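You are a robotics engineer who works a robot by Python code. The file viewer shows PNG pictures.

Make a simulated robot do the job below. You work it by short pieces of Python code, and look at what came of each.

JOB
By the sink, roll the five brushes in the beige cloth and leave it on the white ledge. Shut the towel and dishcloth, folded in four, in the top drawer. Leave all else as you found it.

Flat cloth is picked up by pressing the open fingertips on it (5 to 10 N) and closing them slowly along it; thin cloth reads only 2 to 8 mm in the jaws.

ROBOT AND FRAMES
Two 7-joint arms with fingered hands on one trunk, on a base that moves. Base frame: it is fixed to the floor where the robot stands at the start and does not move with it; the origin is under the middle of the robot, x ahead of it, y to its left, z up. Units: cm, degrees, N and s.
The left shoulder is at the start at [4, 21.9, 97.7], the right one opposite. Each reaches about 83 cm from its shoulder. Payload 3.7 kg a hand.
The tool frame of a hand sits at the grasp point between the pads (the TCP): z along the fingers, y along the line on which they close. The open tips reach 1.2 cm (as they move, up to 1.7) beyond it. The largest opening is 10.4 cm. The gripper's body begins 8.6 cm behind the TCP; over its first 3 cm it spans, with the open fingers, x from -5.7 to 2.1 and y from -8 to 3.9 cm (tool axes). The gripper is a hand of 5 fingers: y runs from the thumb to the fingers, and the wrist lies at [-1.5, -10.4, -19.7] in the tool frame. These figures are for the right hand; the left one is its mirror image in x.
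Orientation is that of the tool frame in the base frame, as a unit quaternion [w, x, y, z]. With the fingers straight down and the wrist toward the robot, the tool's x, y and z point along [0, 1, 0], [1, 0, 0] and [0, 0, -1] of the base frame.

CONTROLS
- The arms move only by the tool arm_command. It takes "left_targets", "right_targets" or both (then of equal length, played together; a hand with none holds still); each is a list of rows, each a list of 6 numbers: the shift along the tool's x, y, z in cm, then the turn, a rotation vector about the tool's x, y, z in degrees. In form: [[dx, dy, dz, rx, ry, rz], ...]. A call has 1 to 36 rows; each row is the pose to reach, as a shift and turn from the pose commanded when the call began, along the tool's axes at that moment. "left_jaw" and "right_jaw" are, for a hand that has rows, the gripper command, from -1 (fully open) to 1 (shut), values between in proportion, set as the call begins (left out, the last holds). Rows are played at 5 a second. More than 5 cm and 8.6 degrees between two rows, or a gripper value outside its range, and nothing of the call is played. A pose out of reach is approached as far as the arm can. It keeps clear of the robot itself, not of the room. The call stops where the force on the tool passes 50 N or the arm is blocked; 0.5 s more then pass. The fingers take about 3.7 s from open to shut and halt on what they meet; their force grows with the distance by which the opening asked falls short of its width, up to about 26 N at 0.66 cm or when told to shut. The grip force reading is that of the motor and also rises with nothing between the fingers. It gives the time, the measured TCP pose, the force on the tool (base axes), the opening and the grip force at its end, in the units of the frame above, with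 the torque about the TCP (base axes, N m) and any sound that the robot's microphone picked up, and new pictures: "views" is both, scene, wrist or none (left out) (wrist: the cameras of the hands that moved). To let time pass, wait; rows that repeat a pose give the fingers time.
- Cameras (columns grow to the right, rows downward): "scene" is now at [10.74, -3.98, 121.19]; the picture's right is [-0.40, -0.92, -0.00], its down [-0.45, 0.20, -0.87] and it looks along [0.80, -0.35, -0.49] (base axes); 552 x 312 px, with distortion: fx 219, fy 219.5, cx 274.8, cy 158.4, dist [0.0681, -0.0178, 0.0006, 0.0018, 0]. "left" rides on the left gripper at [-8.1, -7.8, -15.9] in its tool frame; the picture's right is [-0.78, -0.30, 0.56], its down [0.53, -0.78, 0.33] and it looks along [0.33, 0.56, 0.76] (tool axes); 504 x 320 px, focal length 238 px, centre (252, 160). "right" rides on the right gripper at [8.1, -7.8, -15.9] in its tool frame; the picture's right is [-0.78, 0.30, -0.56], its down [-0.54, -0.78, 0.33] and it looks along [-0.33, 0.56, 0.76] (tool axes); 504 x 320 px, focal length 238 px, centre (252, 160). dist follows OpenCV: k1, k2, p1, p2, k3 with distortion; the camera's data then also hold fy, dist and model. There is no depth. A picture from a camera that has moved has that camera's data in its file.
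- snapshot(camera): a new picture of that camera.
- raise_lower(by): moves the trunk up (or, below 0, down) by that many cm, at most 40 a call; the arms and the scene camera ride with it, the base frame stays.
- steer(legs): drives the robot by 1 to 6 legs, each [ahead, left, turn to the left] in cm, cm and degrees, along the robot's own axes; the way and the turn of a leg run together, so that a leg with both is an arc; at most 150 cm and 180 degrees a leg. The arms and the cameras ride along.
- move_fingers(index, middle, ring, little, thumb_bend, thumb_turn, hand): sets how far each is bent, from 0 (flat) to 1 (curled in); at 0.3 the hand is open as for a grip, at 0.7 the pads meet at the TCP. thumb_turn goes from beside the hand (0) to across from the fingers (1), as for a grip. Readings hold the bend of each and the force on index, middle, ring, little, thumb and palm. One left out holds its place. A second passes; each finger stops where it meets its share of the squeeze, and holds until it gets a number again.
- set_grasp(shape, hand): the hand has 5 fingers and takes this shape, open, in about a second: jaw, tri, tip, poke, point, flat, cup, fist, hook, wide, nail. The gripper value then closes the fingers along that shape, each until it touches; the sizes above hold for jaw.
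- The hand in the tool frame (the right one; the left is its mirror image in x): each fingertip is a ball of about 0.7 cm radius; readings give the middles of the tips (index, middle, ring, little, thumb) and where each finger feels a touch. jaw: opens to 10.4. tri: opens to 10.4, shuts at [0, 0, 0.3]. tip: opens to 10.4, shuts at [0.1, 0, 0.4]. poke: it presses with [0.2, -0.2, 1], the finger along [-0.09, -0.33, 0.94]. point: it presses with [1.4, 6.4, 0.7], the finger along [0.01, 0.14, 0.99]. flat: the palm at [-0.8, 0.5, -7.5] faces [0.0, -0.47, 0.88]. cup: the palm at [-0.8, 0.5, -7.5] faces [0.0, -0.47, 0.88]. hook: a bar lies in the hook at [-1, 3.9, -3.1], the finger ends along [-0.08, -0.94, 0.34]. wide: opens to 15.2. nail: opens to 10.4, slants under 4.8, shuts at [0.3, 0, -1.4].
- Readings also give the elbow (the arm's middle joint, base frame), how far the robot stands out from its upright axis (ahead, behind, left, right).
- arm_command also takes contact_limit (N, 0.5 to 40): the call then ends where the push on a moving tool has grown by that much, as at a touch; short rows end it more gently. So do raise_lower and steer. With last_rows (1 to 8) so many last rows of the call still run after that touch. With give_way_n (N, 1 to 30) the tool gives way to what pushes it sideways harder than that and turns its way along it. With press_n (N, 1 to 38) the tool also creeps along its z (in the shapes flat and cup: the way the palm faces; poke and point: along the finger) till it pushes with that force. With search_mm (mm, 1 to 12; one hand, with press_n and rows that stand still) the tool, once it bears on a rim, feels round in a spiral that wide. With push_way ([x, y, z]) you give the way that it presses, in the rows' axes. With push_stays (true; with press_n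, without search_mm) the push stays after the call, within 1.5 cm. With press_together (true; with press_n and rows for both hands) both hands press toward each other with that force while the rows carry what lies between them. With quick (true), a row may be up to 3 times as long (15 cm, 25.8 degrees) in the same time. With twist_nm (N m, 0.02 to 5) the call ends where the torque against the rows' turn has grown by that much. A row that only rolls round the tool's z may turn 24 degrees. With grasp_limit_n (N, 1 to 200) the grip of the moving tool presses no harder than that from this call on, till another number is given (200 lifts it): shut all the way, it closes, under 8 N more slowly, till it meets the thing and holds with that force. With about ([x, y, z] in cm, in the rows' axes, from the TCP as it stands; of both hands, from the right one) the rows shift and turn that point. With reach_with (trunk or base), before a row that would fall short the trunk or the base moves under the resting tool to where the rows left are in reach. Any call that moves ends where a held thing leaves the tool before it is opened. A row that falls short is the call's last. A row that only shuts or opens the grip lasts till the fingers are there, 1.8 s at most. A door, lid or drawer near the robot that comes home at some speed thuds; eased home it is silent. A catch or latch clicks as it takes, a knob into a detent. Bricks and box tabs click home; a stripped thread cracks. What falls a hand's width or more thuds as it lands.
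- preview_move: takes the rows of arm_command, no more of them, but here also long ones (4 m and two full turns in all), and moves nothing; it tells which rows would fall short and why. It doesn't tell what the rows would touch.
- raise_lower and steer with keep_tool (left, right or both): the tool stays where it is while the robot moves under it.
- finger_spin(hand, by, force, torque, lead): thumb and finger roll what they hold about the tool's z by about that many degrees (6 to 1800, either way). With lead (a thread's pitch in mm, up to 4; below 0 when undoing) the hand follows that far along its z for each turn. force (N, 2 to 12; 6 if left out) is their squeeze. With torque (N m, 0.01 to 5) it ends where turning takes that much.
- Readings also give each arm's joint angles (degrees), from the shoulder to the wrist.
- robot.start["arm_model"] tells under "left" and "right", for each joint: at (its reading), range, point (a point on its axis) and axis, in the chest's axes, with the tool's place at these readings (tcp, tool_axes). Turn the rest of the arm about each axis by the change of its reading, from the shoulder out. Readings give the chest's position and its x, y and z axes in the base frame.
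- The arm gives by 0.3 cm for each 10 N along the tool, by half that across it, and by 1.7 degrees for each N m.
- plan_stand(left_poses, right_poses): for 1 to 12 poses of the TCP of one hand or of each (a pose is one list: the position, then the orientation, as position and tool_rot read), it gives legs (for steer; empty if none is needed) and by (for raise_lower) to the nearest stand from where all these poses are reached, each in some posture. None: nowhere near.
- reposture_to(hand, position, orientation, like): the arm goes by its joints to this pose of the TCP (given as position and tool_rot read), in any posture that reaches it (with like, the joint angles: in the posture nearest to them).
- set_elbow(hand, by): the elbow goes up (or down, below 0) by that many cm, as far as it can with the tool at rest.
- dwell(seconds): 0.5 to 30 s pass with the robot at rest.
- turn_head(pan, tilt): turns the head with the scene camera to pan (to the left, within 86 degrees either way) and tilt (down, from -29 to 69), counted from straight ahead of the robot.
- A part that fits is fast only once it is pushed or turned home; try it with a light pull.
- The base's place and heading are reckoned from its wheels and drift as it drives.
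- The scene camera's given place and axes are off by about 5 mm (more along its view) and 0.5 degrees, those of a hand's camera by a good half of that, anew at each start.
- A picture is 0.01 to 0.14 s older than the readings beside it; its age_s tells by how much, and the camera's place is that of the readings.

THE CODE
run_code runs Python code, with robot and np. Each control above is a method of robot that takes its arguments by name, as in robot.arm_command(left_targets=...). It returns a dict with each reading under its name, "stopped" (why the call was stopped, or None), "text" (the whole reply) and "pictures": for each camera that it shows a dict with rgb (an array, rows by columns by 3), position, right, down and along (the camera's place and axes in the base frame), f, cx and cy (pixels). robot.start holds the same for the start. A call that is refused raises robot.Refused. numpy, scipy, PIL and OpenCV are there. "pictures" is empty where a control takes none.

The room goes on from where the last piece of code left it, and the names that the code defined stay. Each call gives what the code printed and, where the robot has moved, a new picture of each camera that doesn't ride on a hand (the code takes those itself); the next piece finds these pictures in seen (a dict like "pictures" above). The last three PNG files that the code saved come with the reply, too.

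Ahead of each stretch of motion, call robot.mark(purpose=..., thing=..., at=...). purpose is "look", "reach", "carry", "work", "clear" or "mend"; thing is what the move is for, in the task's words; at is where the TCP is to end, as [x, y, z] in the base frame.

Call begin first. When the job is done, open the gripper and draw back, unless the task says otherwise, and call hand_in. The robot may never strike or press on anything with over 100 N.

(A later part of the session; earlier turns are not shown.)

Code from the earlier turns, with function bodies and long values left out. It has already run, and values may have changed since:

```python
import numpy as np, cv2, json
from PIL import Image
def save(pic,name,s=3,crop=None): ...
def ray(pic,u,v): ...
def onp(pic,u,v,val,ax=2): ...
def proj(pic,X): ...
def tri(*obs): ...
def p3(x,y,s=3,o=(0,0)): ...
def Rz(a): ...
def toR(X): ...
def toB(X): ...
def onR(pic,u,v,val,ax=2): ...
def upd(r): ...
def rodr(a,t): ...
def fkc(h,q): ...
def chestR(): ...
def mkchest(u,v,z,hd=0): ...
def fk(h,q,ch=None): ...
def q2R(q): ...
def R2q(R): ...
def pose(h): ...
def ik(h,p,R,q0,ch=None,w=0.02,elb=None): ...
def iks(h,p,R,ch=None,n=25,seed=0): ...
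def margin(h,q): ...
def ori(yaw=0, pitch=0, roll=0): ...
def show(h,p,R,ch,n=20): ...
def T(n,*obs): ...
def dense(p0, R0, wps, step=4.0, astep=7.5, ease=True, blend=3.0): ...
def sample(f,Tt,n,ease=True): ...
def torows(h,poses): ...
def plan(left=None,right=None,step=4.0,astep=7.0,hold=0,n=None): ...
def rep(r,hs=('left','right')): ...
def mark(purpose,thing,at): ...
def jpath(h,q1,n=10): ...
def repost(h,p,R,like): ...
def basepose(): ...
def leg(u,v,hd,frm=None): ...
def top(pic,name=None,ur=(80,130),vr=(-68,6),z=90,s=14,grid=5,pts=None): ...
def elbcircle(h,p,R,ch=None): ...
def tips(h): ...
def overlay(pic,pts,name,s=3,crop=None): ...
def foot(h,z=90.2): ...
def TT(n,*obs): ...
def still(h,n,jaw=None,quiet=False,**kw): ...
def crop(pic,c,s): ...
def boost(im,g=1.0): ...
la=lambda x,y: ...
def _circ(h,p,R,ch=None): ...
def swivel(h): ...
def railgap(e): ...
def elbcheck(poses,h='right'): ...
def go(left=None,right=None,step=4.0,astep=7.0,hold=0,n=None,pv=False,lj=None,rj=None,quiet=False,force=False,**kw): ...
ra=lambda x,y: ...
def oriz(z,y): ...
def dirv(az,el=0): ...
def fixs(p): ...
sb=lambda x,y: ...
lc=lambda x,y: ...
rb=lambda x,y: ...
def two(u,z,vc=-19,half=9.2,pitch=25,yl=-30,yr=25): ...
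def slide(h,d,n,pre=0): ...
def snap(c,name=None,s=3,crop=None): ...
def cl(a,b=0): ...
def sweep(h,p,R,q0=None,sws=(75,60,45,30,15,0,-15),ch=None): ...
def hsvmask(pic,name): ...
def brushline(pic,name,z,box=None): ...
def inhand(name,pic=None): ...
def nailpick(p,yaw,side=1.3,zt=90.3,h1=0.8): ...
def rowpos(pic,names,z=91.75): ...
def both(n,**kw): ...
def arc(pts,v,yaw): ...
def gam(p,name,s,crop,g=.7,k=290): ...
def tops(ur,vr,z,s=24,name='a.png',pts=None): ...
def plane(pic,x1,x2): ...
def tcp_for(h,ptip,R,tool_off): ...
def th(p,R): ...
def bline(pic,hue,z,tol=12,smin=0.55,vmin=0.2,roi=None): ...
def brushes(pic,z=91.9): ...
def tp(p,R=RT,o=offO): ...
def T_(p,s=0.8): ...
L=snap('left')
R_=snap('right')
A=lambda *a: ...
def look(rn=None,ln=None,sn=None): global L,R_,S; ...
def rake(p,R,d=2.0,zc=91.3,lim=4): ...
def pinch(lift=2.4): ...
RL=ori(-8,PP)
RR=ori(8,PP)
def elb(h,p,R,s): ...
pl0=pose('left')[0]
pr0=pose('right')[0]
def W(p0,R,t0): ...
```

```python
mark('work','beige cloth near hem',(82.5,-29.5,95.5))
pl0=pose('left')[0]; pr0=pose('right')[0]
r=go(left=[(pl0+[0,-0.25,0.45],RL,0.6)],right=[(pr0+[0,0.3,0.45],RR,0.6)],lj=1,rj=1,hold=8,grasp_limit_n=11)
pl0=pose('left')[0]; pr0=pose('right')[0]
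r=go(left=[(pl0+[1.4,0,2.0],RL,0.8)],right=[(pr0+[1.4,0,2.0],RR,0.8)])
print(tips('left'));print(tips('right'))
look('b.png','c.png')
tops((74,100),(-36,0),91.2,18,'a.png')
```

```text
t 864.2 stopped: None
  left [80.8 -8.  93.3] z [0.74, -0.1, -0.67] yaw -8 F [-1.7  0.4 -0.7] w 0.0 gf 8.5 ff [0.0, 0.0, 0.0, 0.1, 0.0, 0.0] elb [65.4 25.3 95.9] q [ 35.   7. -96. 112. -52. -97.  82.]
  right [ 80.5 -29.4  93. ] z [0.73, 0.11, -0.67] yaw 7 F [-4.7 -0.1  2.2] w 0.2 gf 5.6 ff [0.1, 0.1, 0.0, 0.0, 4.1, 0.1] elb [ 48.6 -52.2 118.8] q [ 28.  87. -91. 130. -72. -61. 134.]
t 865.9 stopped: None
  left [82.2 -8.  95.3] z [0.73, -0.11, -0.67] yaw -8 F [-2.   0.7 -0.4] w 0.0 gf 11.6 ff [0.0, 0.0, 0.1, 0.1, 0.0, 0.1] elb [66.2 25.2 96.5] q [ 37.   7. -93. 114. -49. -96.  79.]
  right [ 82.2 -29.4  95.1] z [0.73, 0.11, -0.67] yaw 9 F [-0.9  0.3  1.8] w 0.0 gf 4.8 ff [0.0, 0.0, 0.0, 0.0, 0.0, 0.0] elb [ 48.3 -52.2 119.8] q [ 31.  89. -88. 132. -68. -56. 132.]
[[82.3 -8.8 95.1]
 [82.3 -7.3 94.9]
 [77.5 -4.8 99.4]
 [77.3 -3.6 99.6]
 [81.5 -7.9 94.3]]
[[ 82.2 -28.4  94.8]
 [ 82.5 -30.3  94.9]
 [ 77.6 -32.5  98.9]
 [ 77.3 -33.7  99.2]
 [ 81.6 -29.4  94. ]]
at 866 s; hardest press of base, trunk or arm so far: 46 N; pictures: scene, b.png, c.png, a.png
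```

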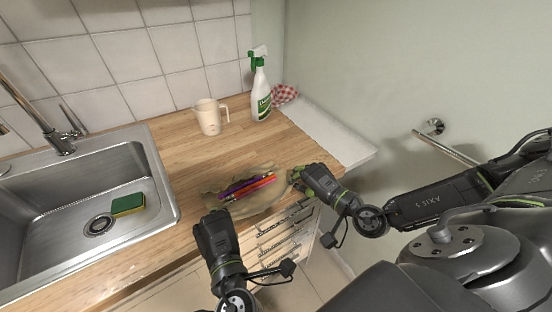

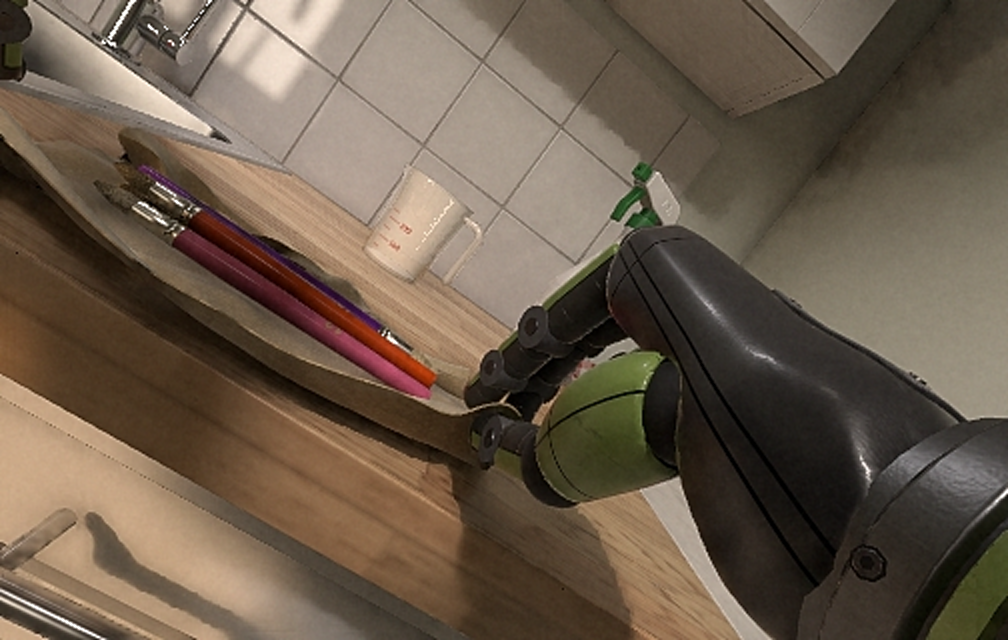

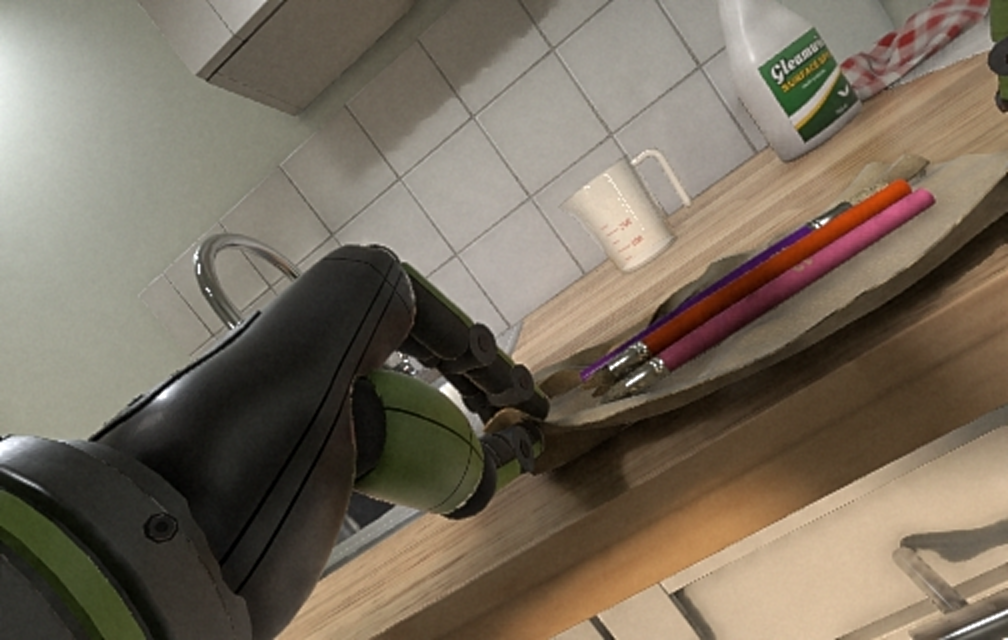

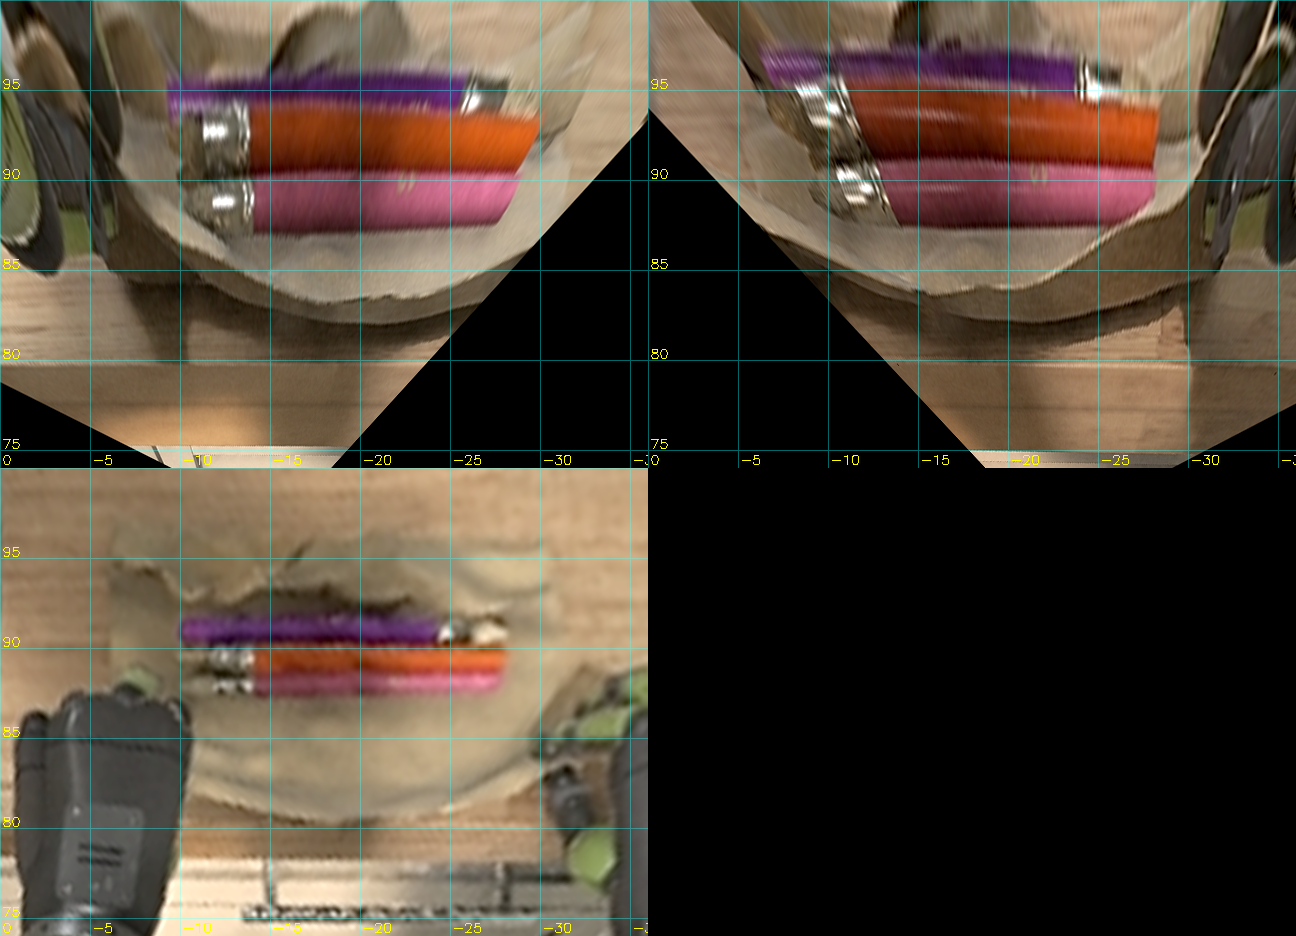

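```python
def camp(h,p,R): return p+R@A(8.1 if h=='right' else -8.1,-7.8,-15.9)
print(ori(0,0,10).round(2))
def arc(pts,vl,vr,yaw=8,roll=0):
    Lw=[];Rw=[]
    for (u,z,pt,*st) in pts:
        Rl=ori(-yaw,pt,-roll); Rr=ori(yaw,pt,roll)
        Lw.append((A(u,vl,z)-0.35*Rl[:,2],Rl,st[0] if st else 1.2)); Rw.append((A(u,vr,z)-0.35*Rr[:,2],Rr,st[0] if st else 1.2))
    return Lw,Rw
Lw,Rw=arc([(83.6,96.6,36),(86.5,97.9,18),(89.3,97.3,0),(91.3,95.7,-14),(92.0,94.4,-20)],-7.45,-29.95,yaw=10)
print([round(np.linalg.norm(camp('left',*a[:2])-camp('right',*b[:2])),1) for a,b in zip(Lw,Rw)])
r=go(left=Lw,right=Rw,pv=True,astep=5)
mark('work','beige cloth inner flap',(92,-30,94.7))
r=go(left=Lw,right=Rw,astep=5,lj=1,rj=1,grasp_limit_n=11)
print(tips('left'));print(tips('right'))
look('b.png','c.png')
tops((76,102),(-36,0),92.5,18,'a.png')
```

```text
[[ 0.   1.   0. ]
 [ 1.   0.   0.2]
 [ 0.2  0.  -1. ]]
[np.float64(12.1), np.float64(10.9), np.float64(9.3), np.float64(7.8), np.float64(7.2)]
swivel, rail gap now, with drift: (125, np.float64(6.3), np.float64(6.3))
15 rows: every row is in reach
t 869.4 stopped: None
  left [92.1 -7.5 94.7] z [-0.33, 0.06, -0.94] yaw -10 F [-1.8 -0.8  0. ] w 0.0 gf 11.3 ff [0.1, 0.0, 0.0, 0.0, 0.0, 0.0] elb [ 76.3  20.1 109.4] q [ 65.  -2. -64.  75.  43. -97.  54.]
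  right [ 92.1 -29.9  94.8] z [-0.34, -0.06, -0.94] yaw 10 F [-0.3  1.2 -0.4] w 0.0 gf 5.1 ff [0.0, 0.0, 0.0, 0.0, 0.1, 0.0] elb [ 63.8 -46.5 114.3] q [ 63.  58. -61.  97.  69. -81.  24.]
[[ 91.7  -8.4  94.5]
 [ 92.   -6.6  94.5]
 [ 94.4  -5.4 101. ]
 [ 94.7  -4.2 101.5]
 [ 91.1  -7.3  94.9]]
[[ 91.7 -29.   94.6]
 [ 91.9 -30.8  94.5]
 [ 94.2 -32.  100.9]
 [ 94.6 -33.2 101.6]
 [ 90.8 -30.   94.9]]
at 871 s; hardest press of base, trunk or arm so far: 46 N; pictures: scene, b.png, c.png, a.png
```

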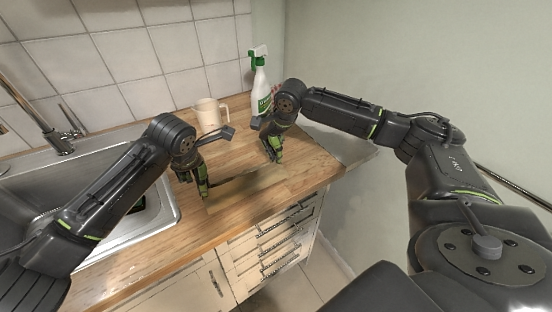

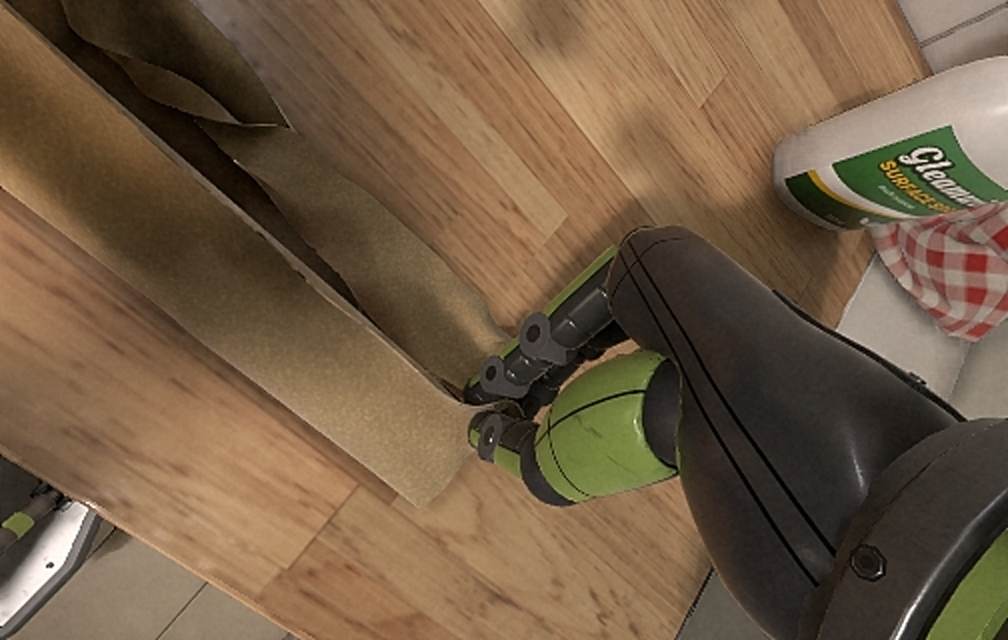

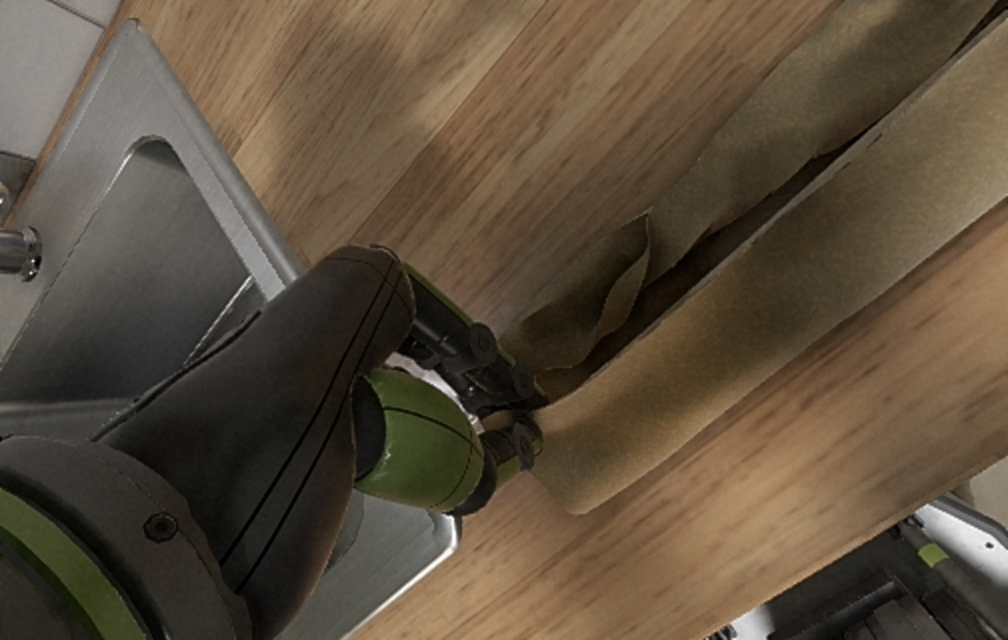

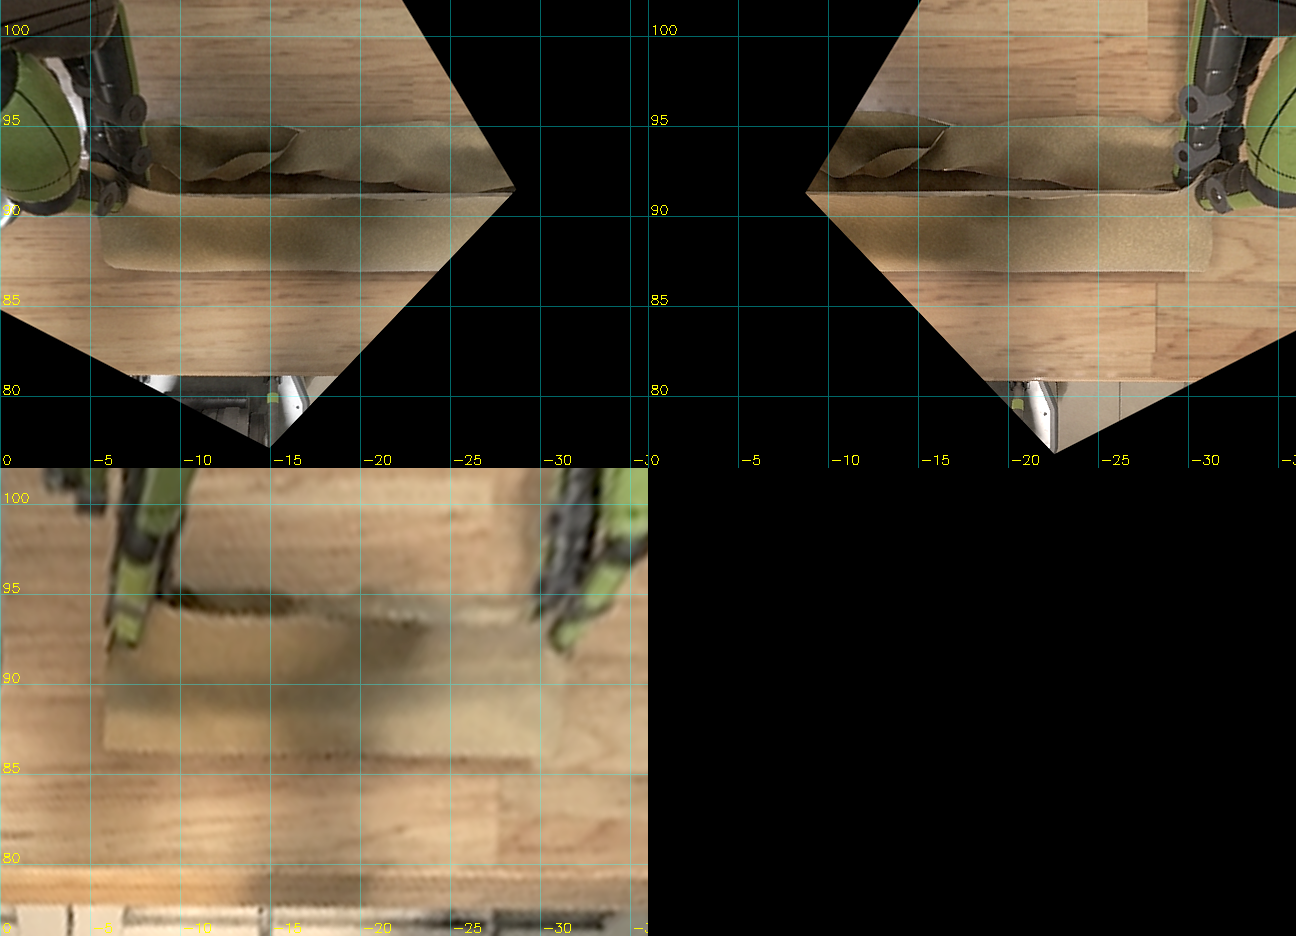

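```python
Lw,Rw=arc([(92.9,93.9,-22,0.6)],-7.45,-29.95,yaw=10)
r=go(left=Lw,right=Rw,quiet=True)
mark('clear','beige cloth inner flap',(95.5,-30,97))
pl0,Rl=pose('left'); pr0,Rr=pose('right')
r=both(2,left_jaw=0.75,right_jaw=0.75)
r=go(left=[(pl0+[1.6,0,0.2],Rl,0.5),(pl0+[2.6,0,1.2],ori(-10,-18),0.8),(pl0+[3,0,3.5],ori(-10,-12),1.2)],right=[(pr0+[1.6,0,0.2],Rr,0.5),(pr0+[2.6,0,1.2],ori(10,-18),0.8),(pr0+[3,0,3.5],ori(10,-12),1.2)])
look('b.png','c.png')
tops((80,104),(-36,0),92.3,20,'a.png')
```

```text
t 876.8 stopped: None
  left [96.  -7.5 97.6] z [-0.2, 0.04, -0.98] yaw -10 F [-1.9  0.3 -0.3] w 1.52 gf 0.1 ff [0.0, 0.0, 0.0, 0.1, 0.1, 0.1] elb [ 78.4  21.9 115.4] q [ 77.   1. -77.  74.  52. -86.  60.]
  right [ 96.1 -29.9  97.8] z [-0.21, -0.03, -0.98] yaw 10 F [-0.3 -0.  -0.1] w 1.22 gf 0.0 ff [0.0, 0.0, 0.0, 0.0, 0.0, 0.1] elb [ 64.5 -46.2 114.7] q [ 65.  56. -59.  94.  68. -77.  22.]
at 877 s; hardest press of base, trunk or arm so far: 46 N; pictures: scene, b.png, c.png, a.png
```

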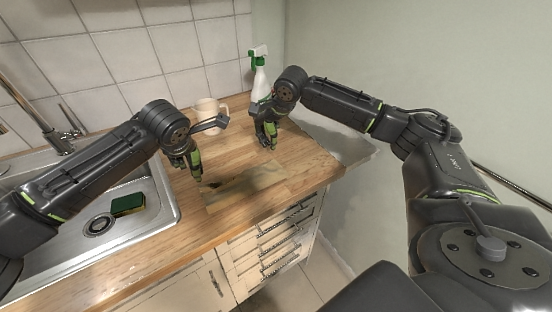

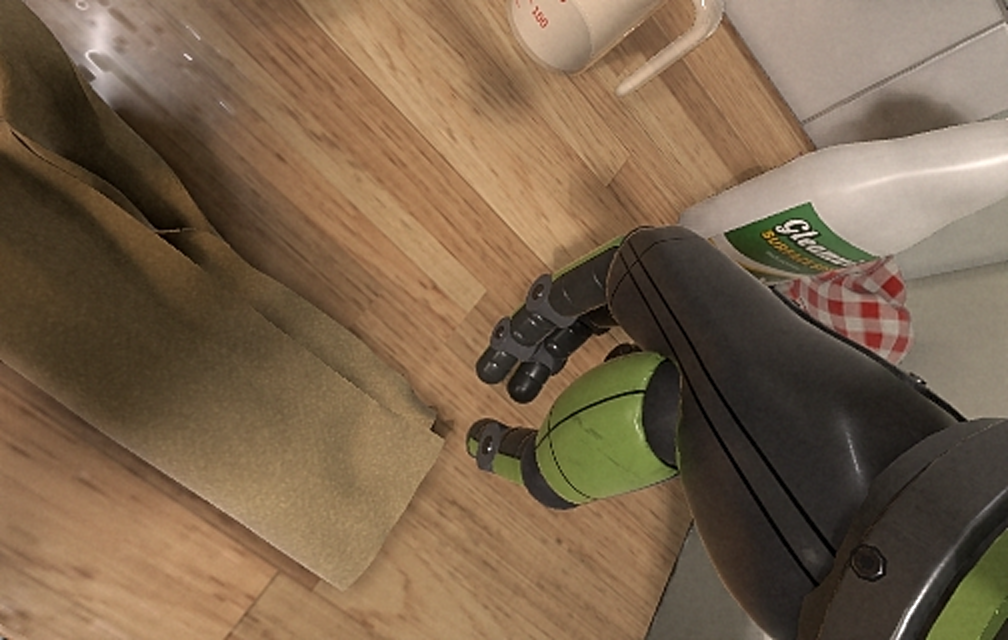

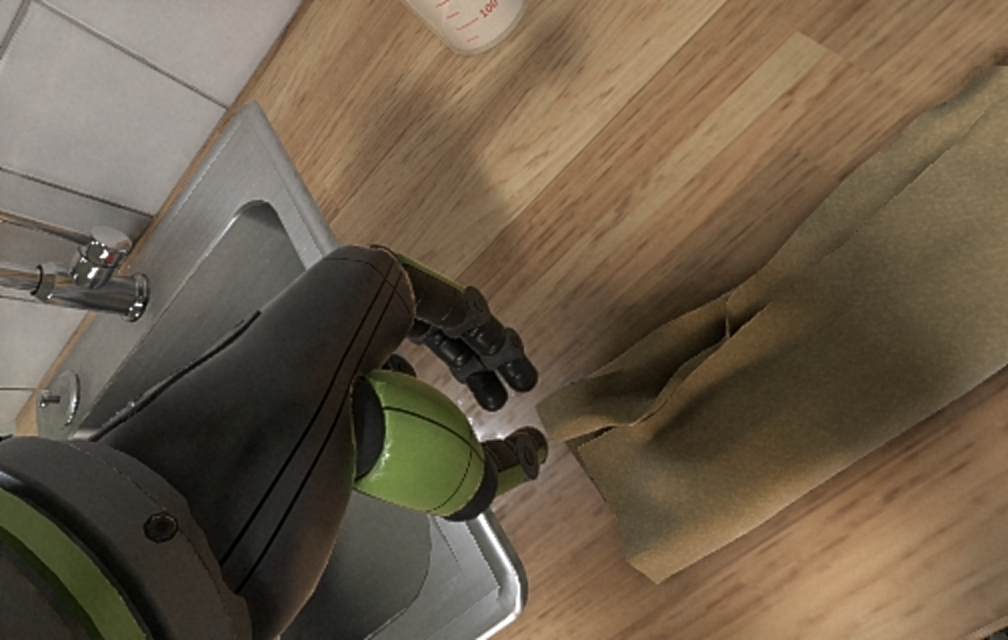

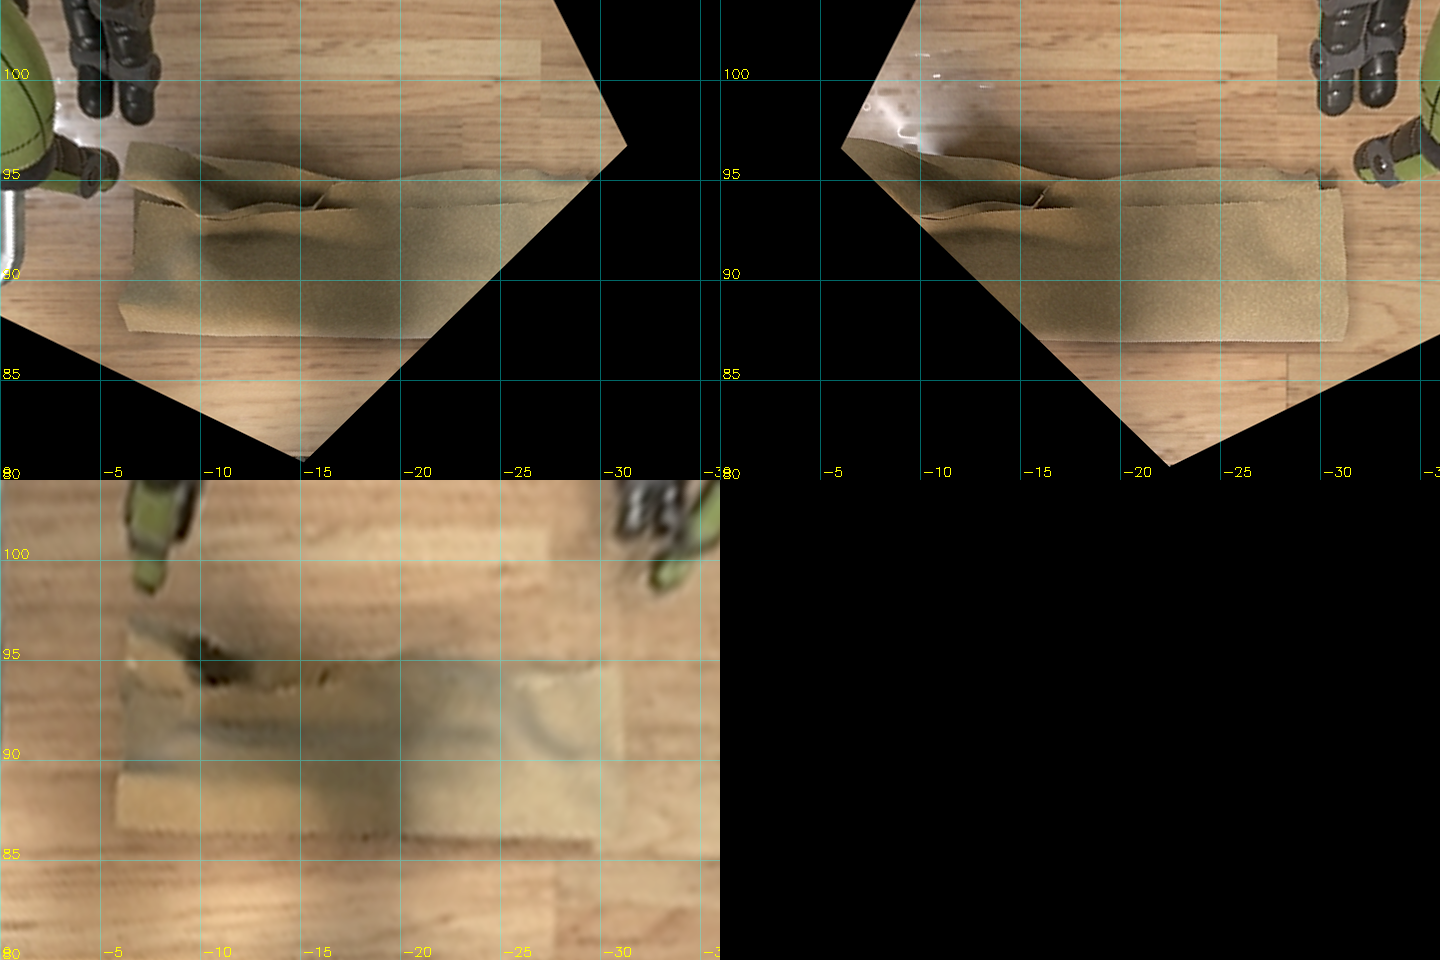

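```python
gam(R_,'b.png',7,(60,90,240,240)); gam(L,'c.png',7,(250,110,420,260))
t1=top(L,None,(90,100),(-32,-4),92.3,44); t2=top(R_,None,(90,100),(-32,-4),92.3,44)
print(type(t1))
try:
    im=np.vstack([np.array(t1),np.array(t2)]); im=np.clip((im/255.)**.7*290,0,255).astype('u1'); Image.fromarray(im).save('a.png')
except Exception as e: print(e)
```

```text
<class 'numpy.ndarray'>
at 877 s; hardest press of base, trunk or arm so far: 46 N; pictures: b.png, c.png, a.png
```

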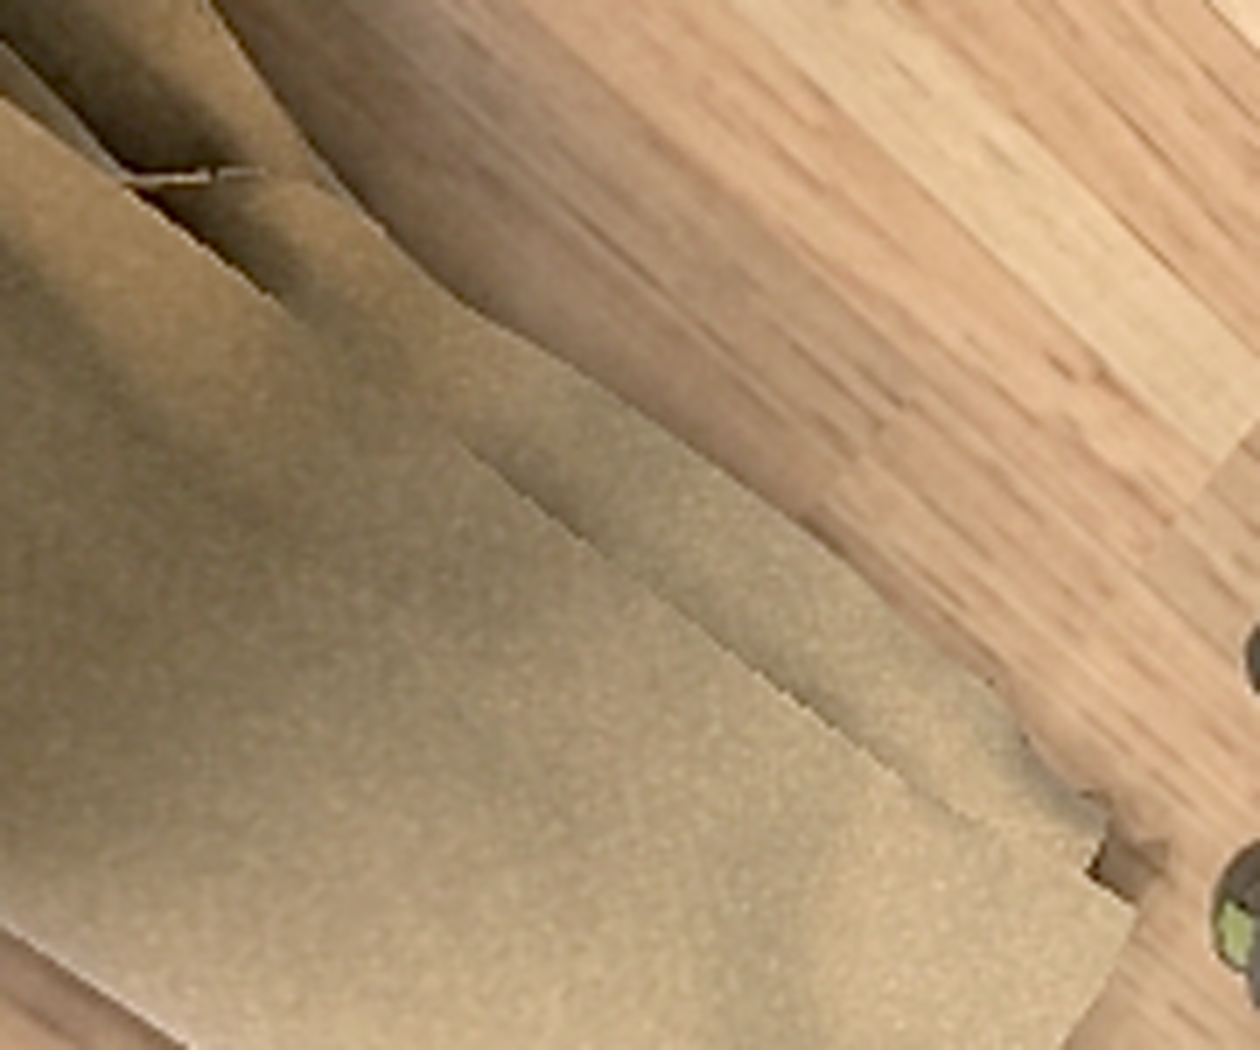

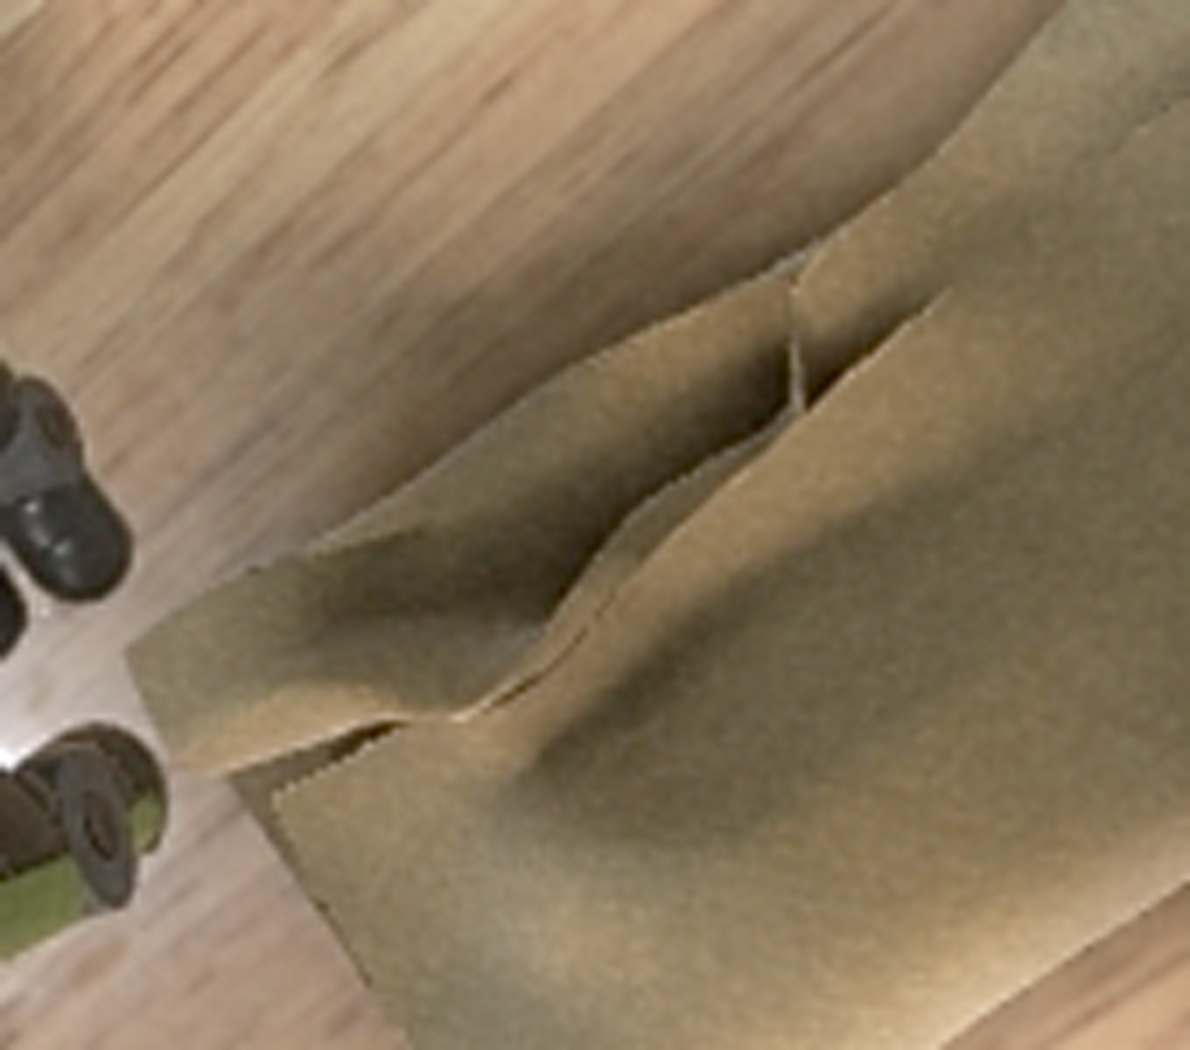

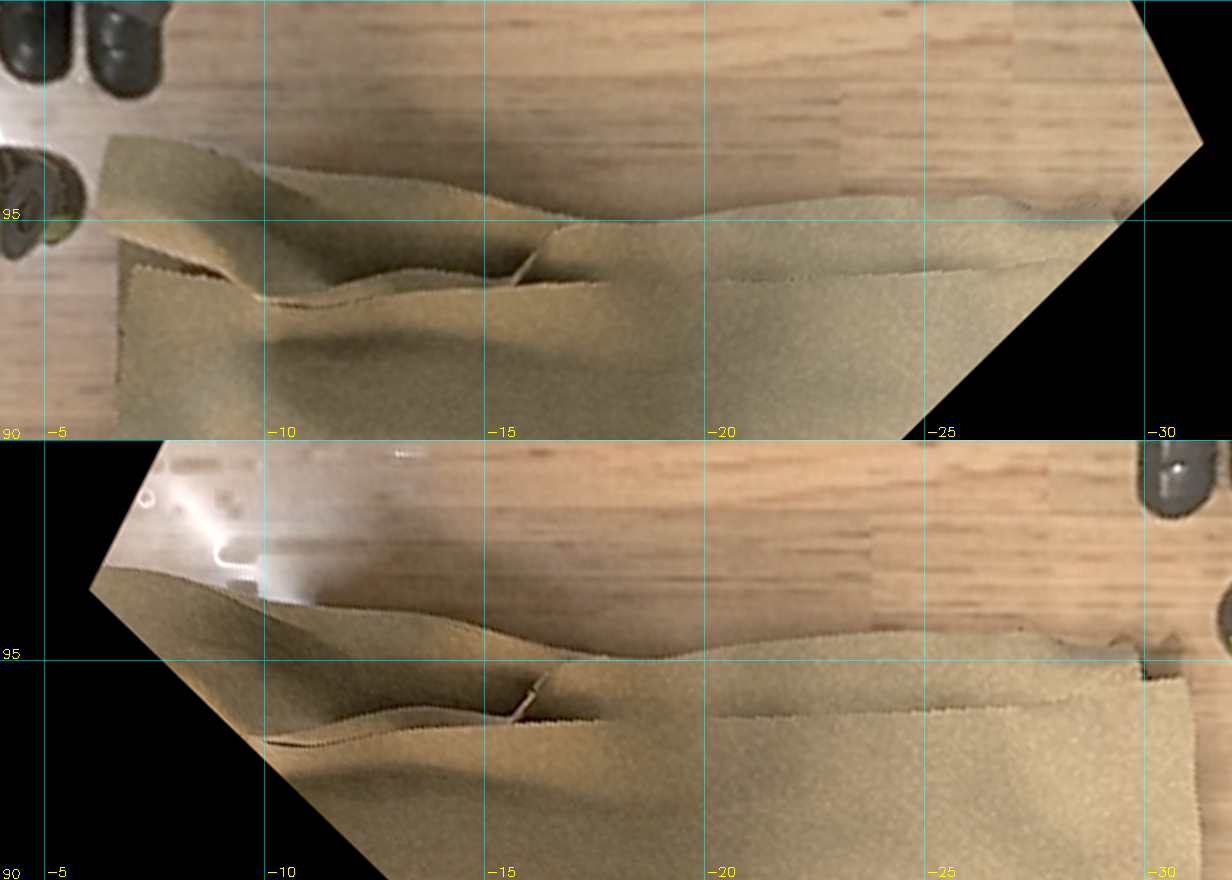

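```python
RL=ori(-20,-5)
mark('reach','beige cloth far left corner',(96.05,-7.5,92.5))
r=go(left=[(A(96.05,-7.5,95),RL,1.5),(A(96.05,-7.5,93.2),RL,0.8)],lj=0.34,hold=1)
print(tips('left'))
look(None,'c.png')
gam(L,'b.png',7,(210,130,380,280))
tops((84,104),(-24,0),92.3,26,'a.png')
```

```text
t 878.3 stopped: None
  left [96.  -7.5 93.2] z [-0.09, 0.03, -1.0] yaw -20 F [-1.5  0.4 -0.1] w 3.5 gf 0.1 ff [0.0, 0.2, 0.2, 0.0, 0.0, 0.1] elb [ 77.6  24.4 112.4] q [ 72.   6. -80.  81.  45. -76.  56.]
[[98.  -9.1 92.7]
 [98.5 -7.4 92.6]
 [96.6 -5.  98.8]
 [97.  -4.  99.5]
 [93.6 -6.6 93.2]]
at 878 s; hardest press of base, trunk or arm so far: 46 N; pictures: scene, c.png, b.png, a.png
```

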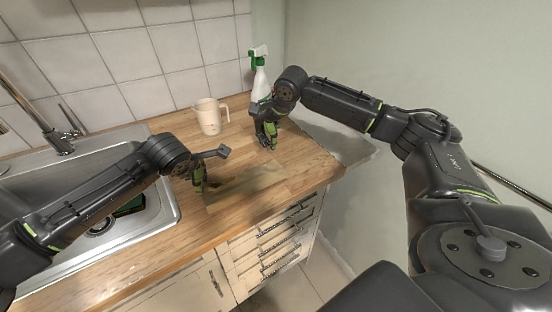

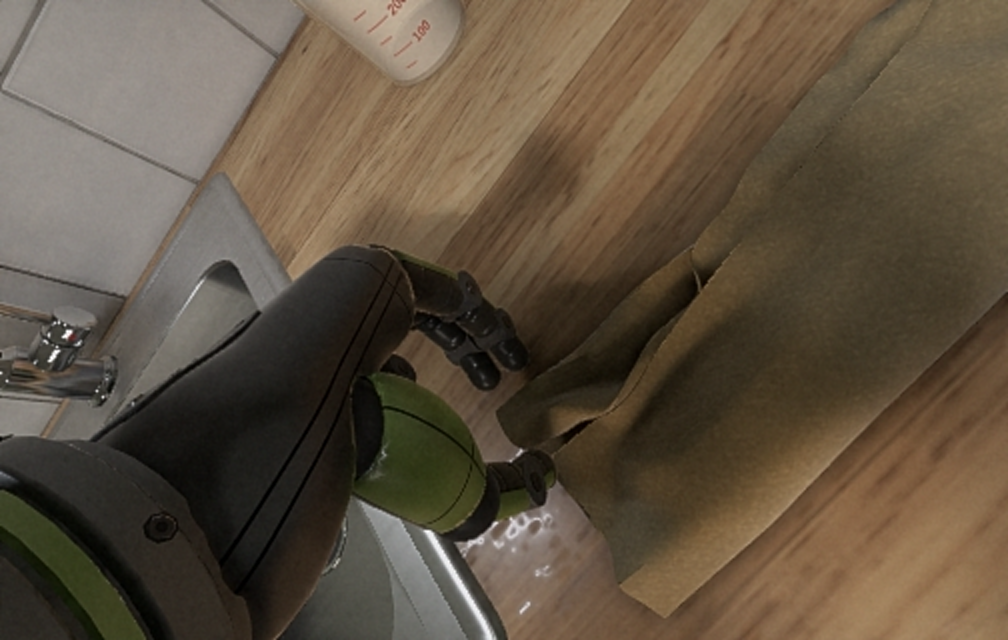

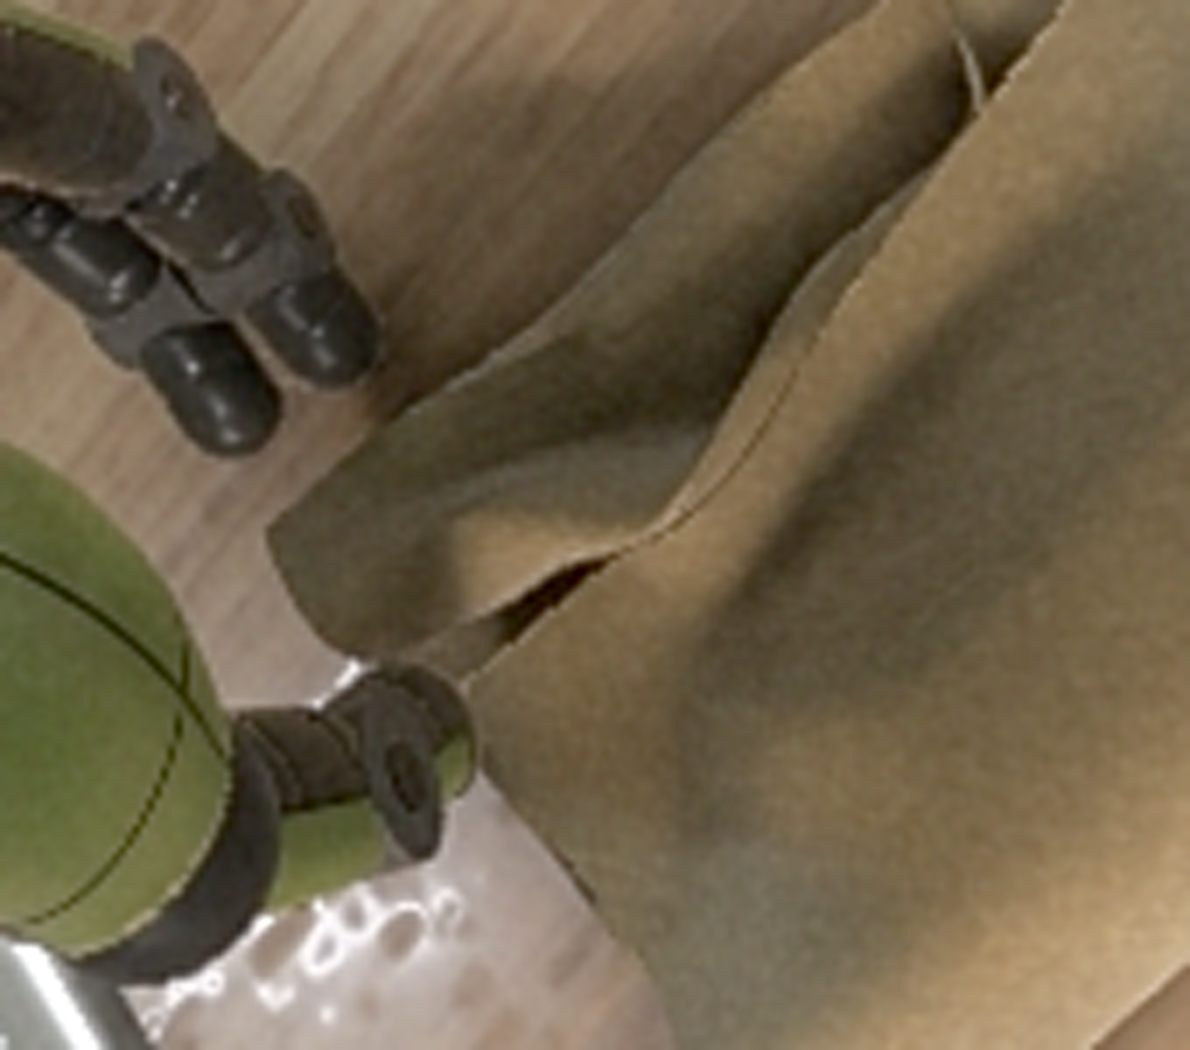

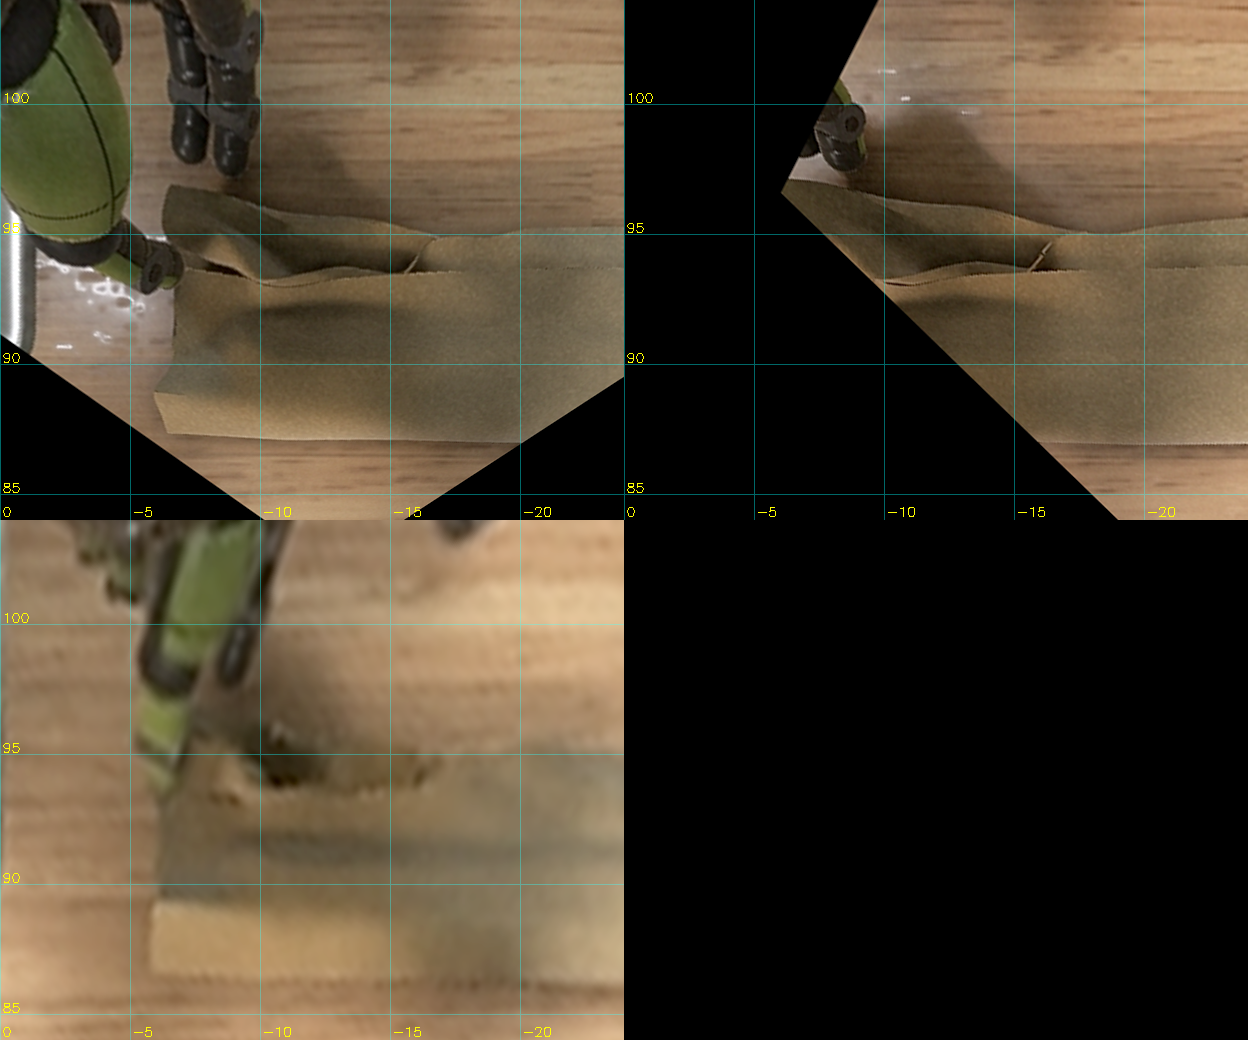

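```python
y=RL[:,1].copy(); y[2]=0
p0=A(96.0,-7.9,92.45)
r=go(left=[(p0,RL,0.5)],quiet=True)
mark('work','beige cloth far left corner',(97.5,-7.3,95))
r=go(left=[(p0-1.1*y+[0,0,0.05],RL,0.2)],lj=1,hold=3,grasp_limit_n=11)
p,R=pose('left')
r=go(left=[(p+[1.2,0,1.6],RL,0.6)])
print(tips('left'))
look('b.png')
gam(L,'c.png',5,(200,100,440,300))
tops((84,104),(-34,0),92.3,20,'a.png')
```

```text
t 883.9 stopped: None
  left [95.  -7.6 92.5] z [-0.08, 0.03, -1.0] yaw -20 F [-1.8  0.9  0.6] w 0.0 gf 11.2 ff [0.0, 0.1, 0.0, 0.1, 0.0, 0.0] elb [ 77.3  24.7 111.7] q [ 71.   6. -81.  83.  44. -76.  57.]
t 885.2 stopped: None
  left [96.2 -7.6 94.1] z [-0.08, 0.03, -1.0] yaw -20 F [-1.5  0.5 -0.4] w 0.0 gf 10.7 ff [0.1, 0.0, 0.0, 0.0, 0.0, 0.0] elb [ 77.8  24.4 113.1] q [ 73.   6. -80.  81.  46. -75.  55.]
[[ 96.3  -8.7  93.5]
 [ 96.5  -7.1  93.5]
 [ 97.2  -5.3 100.7]
 [ 97.5  -4.1 101.2]
 [ 95.3  -7.4  93.8]]
at 885 s; hardest press of base, trunk or arm so far: 46 N; pictures: scene, b.png, c.png, a.png
```

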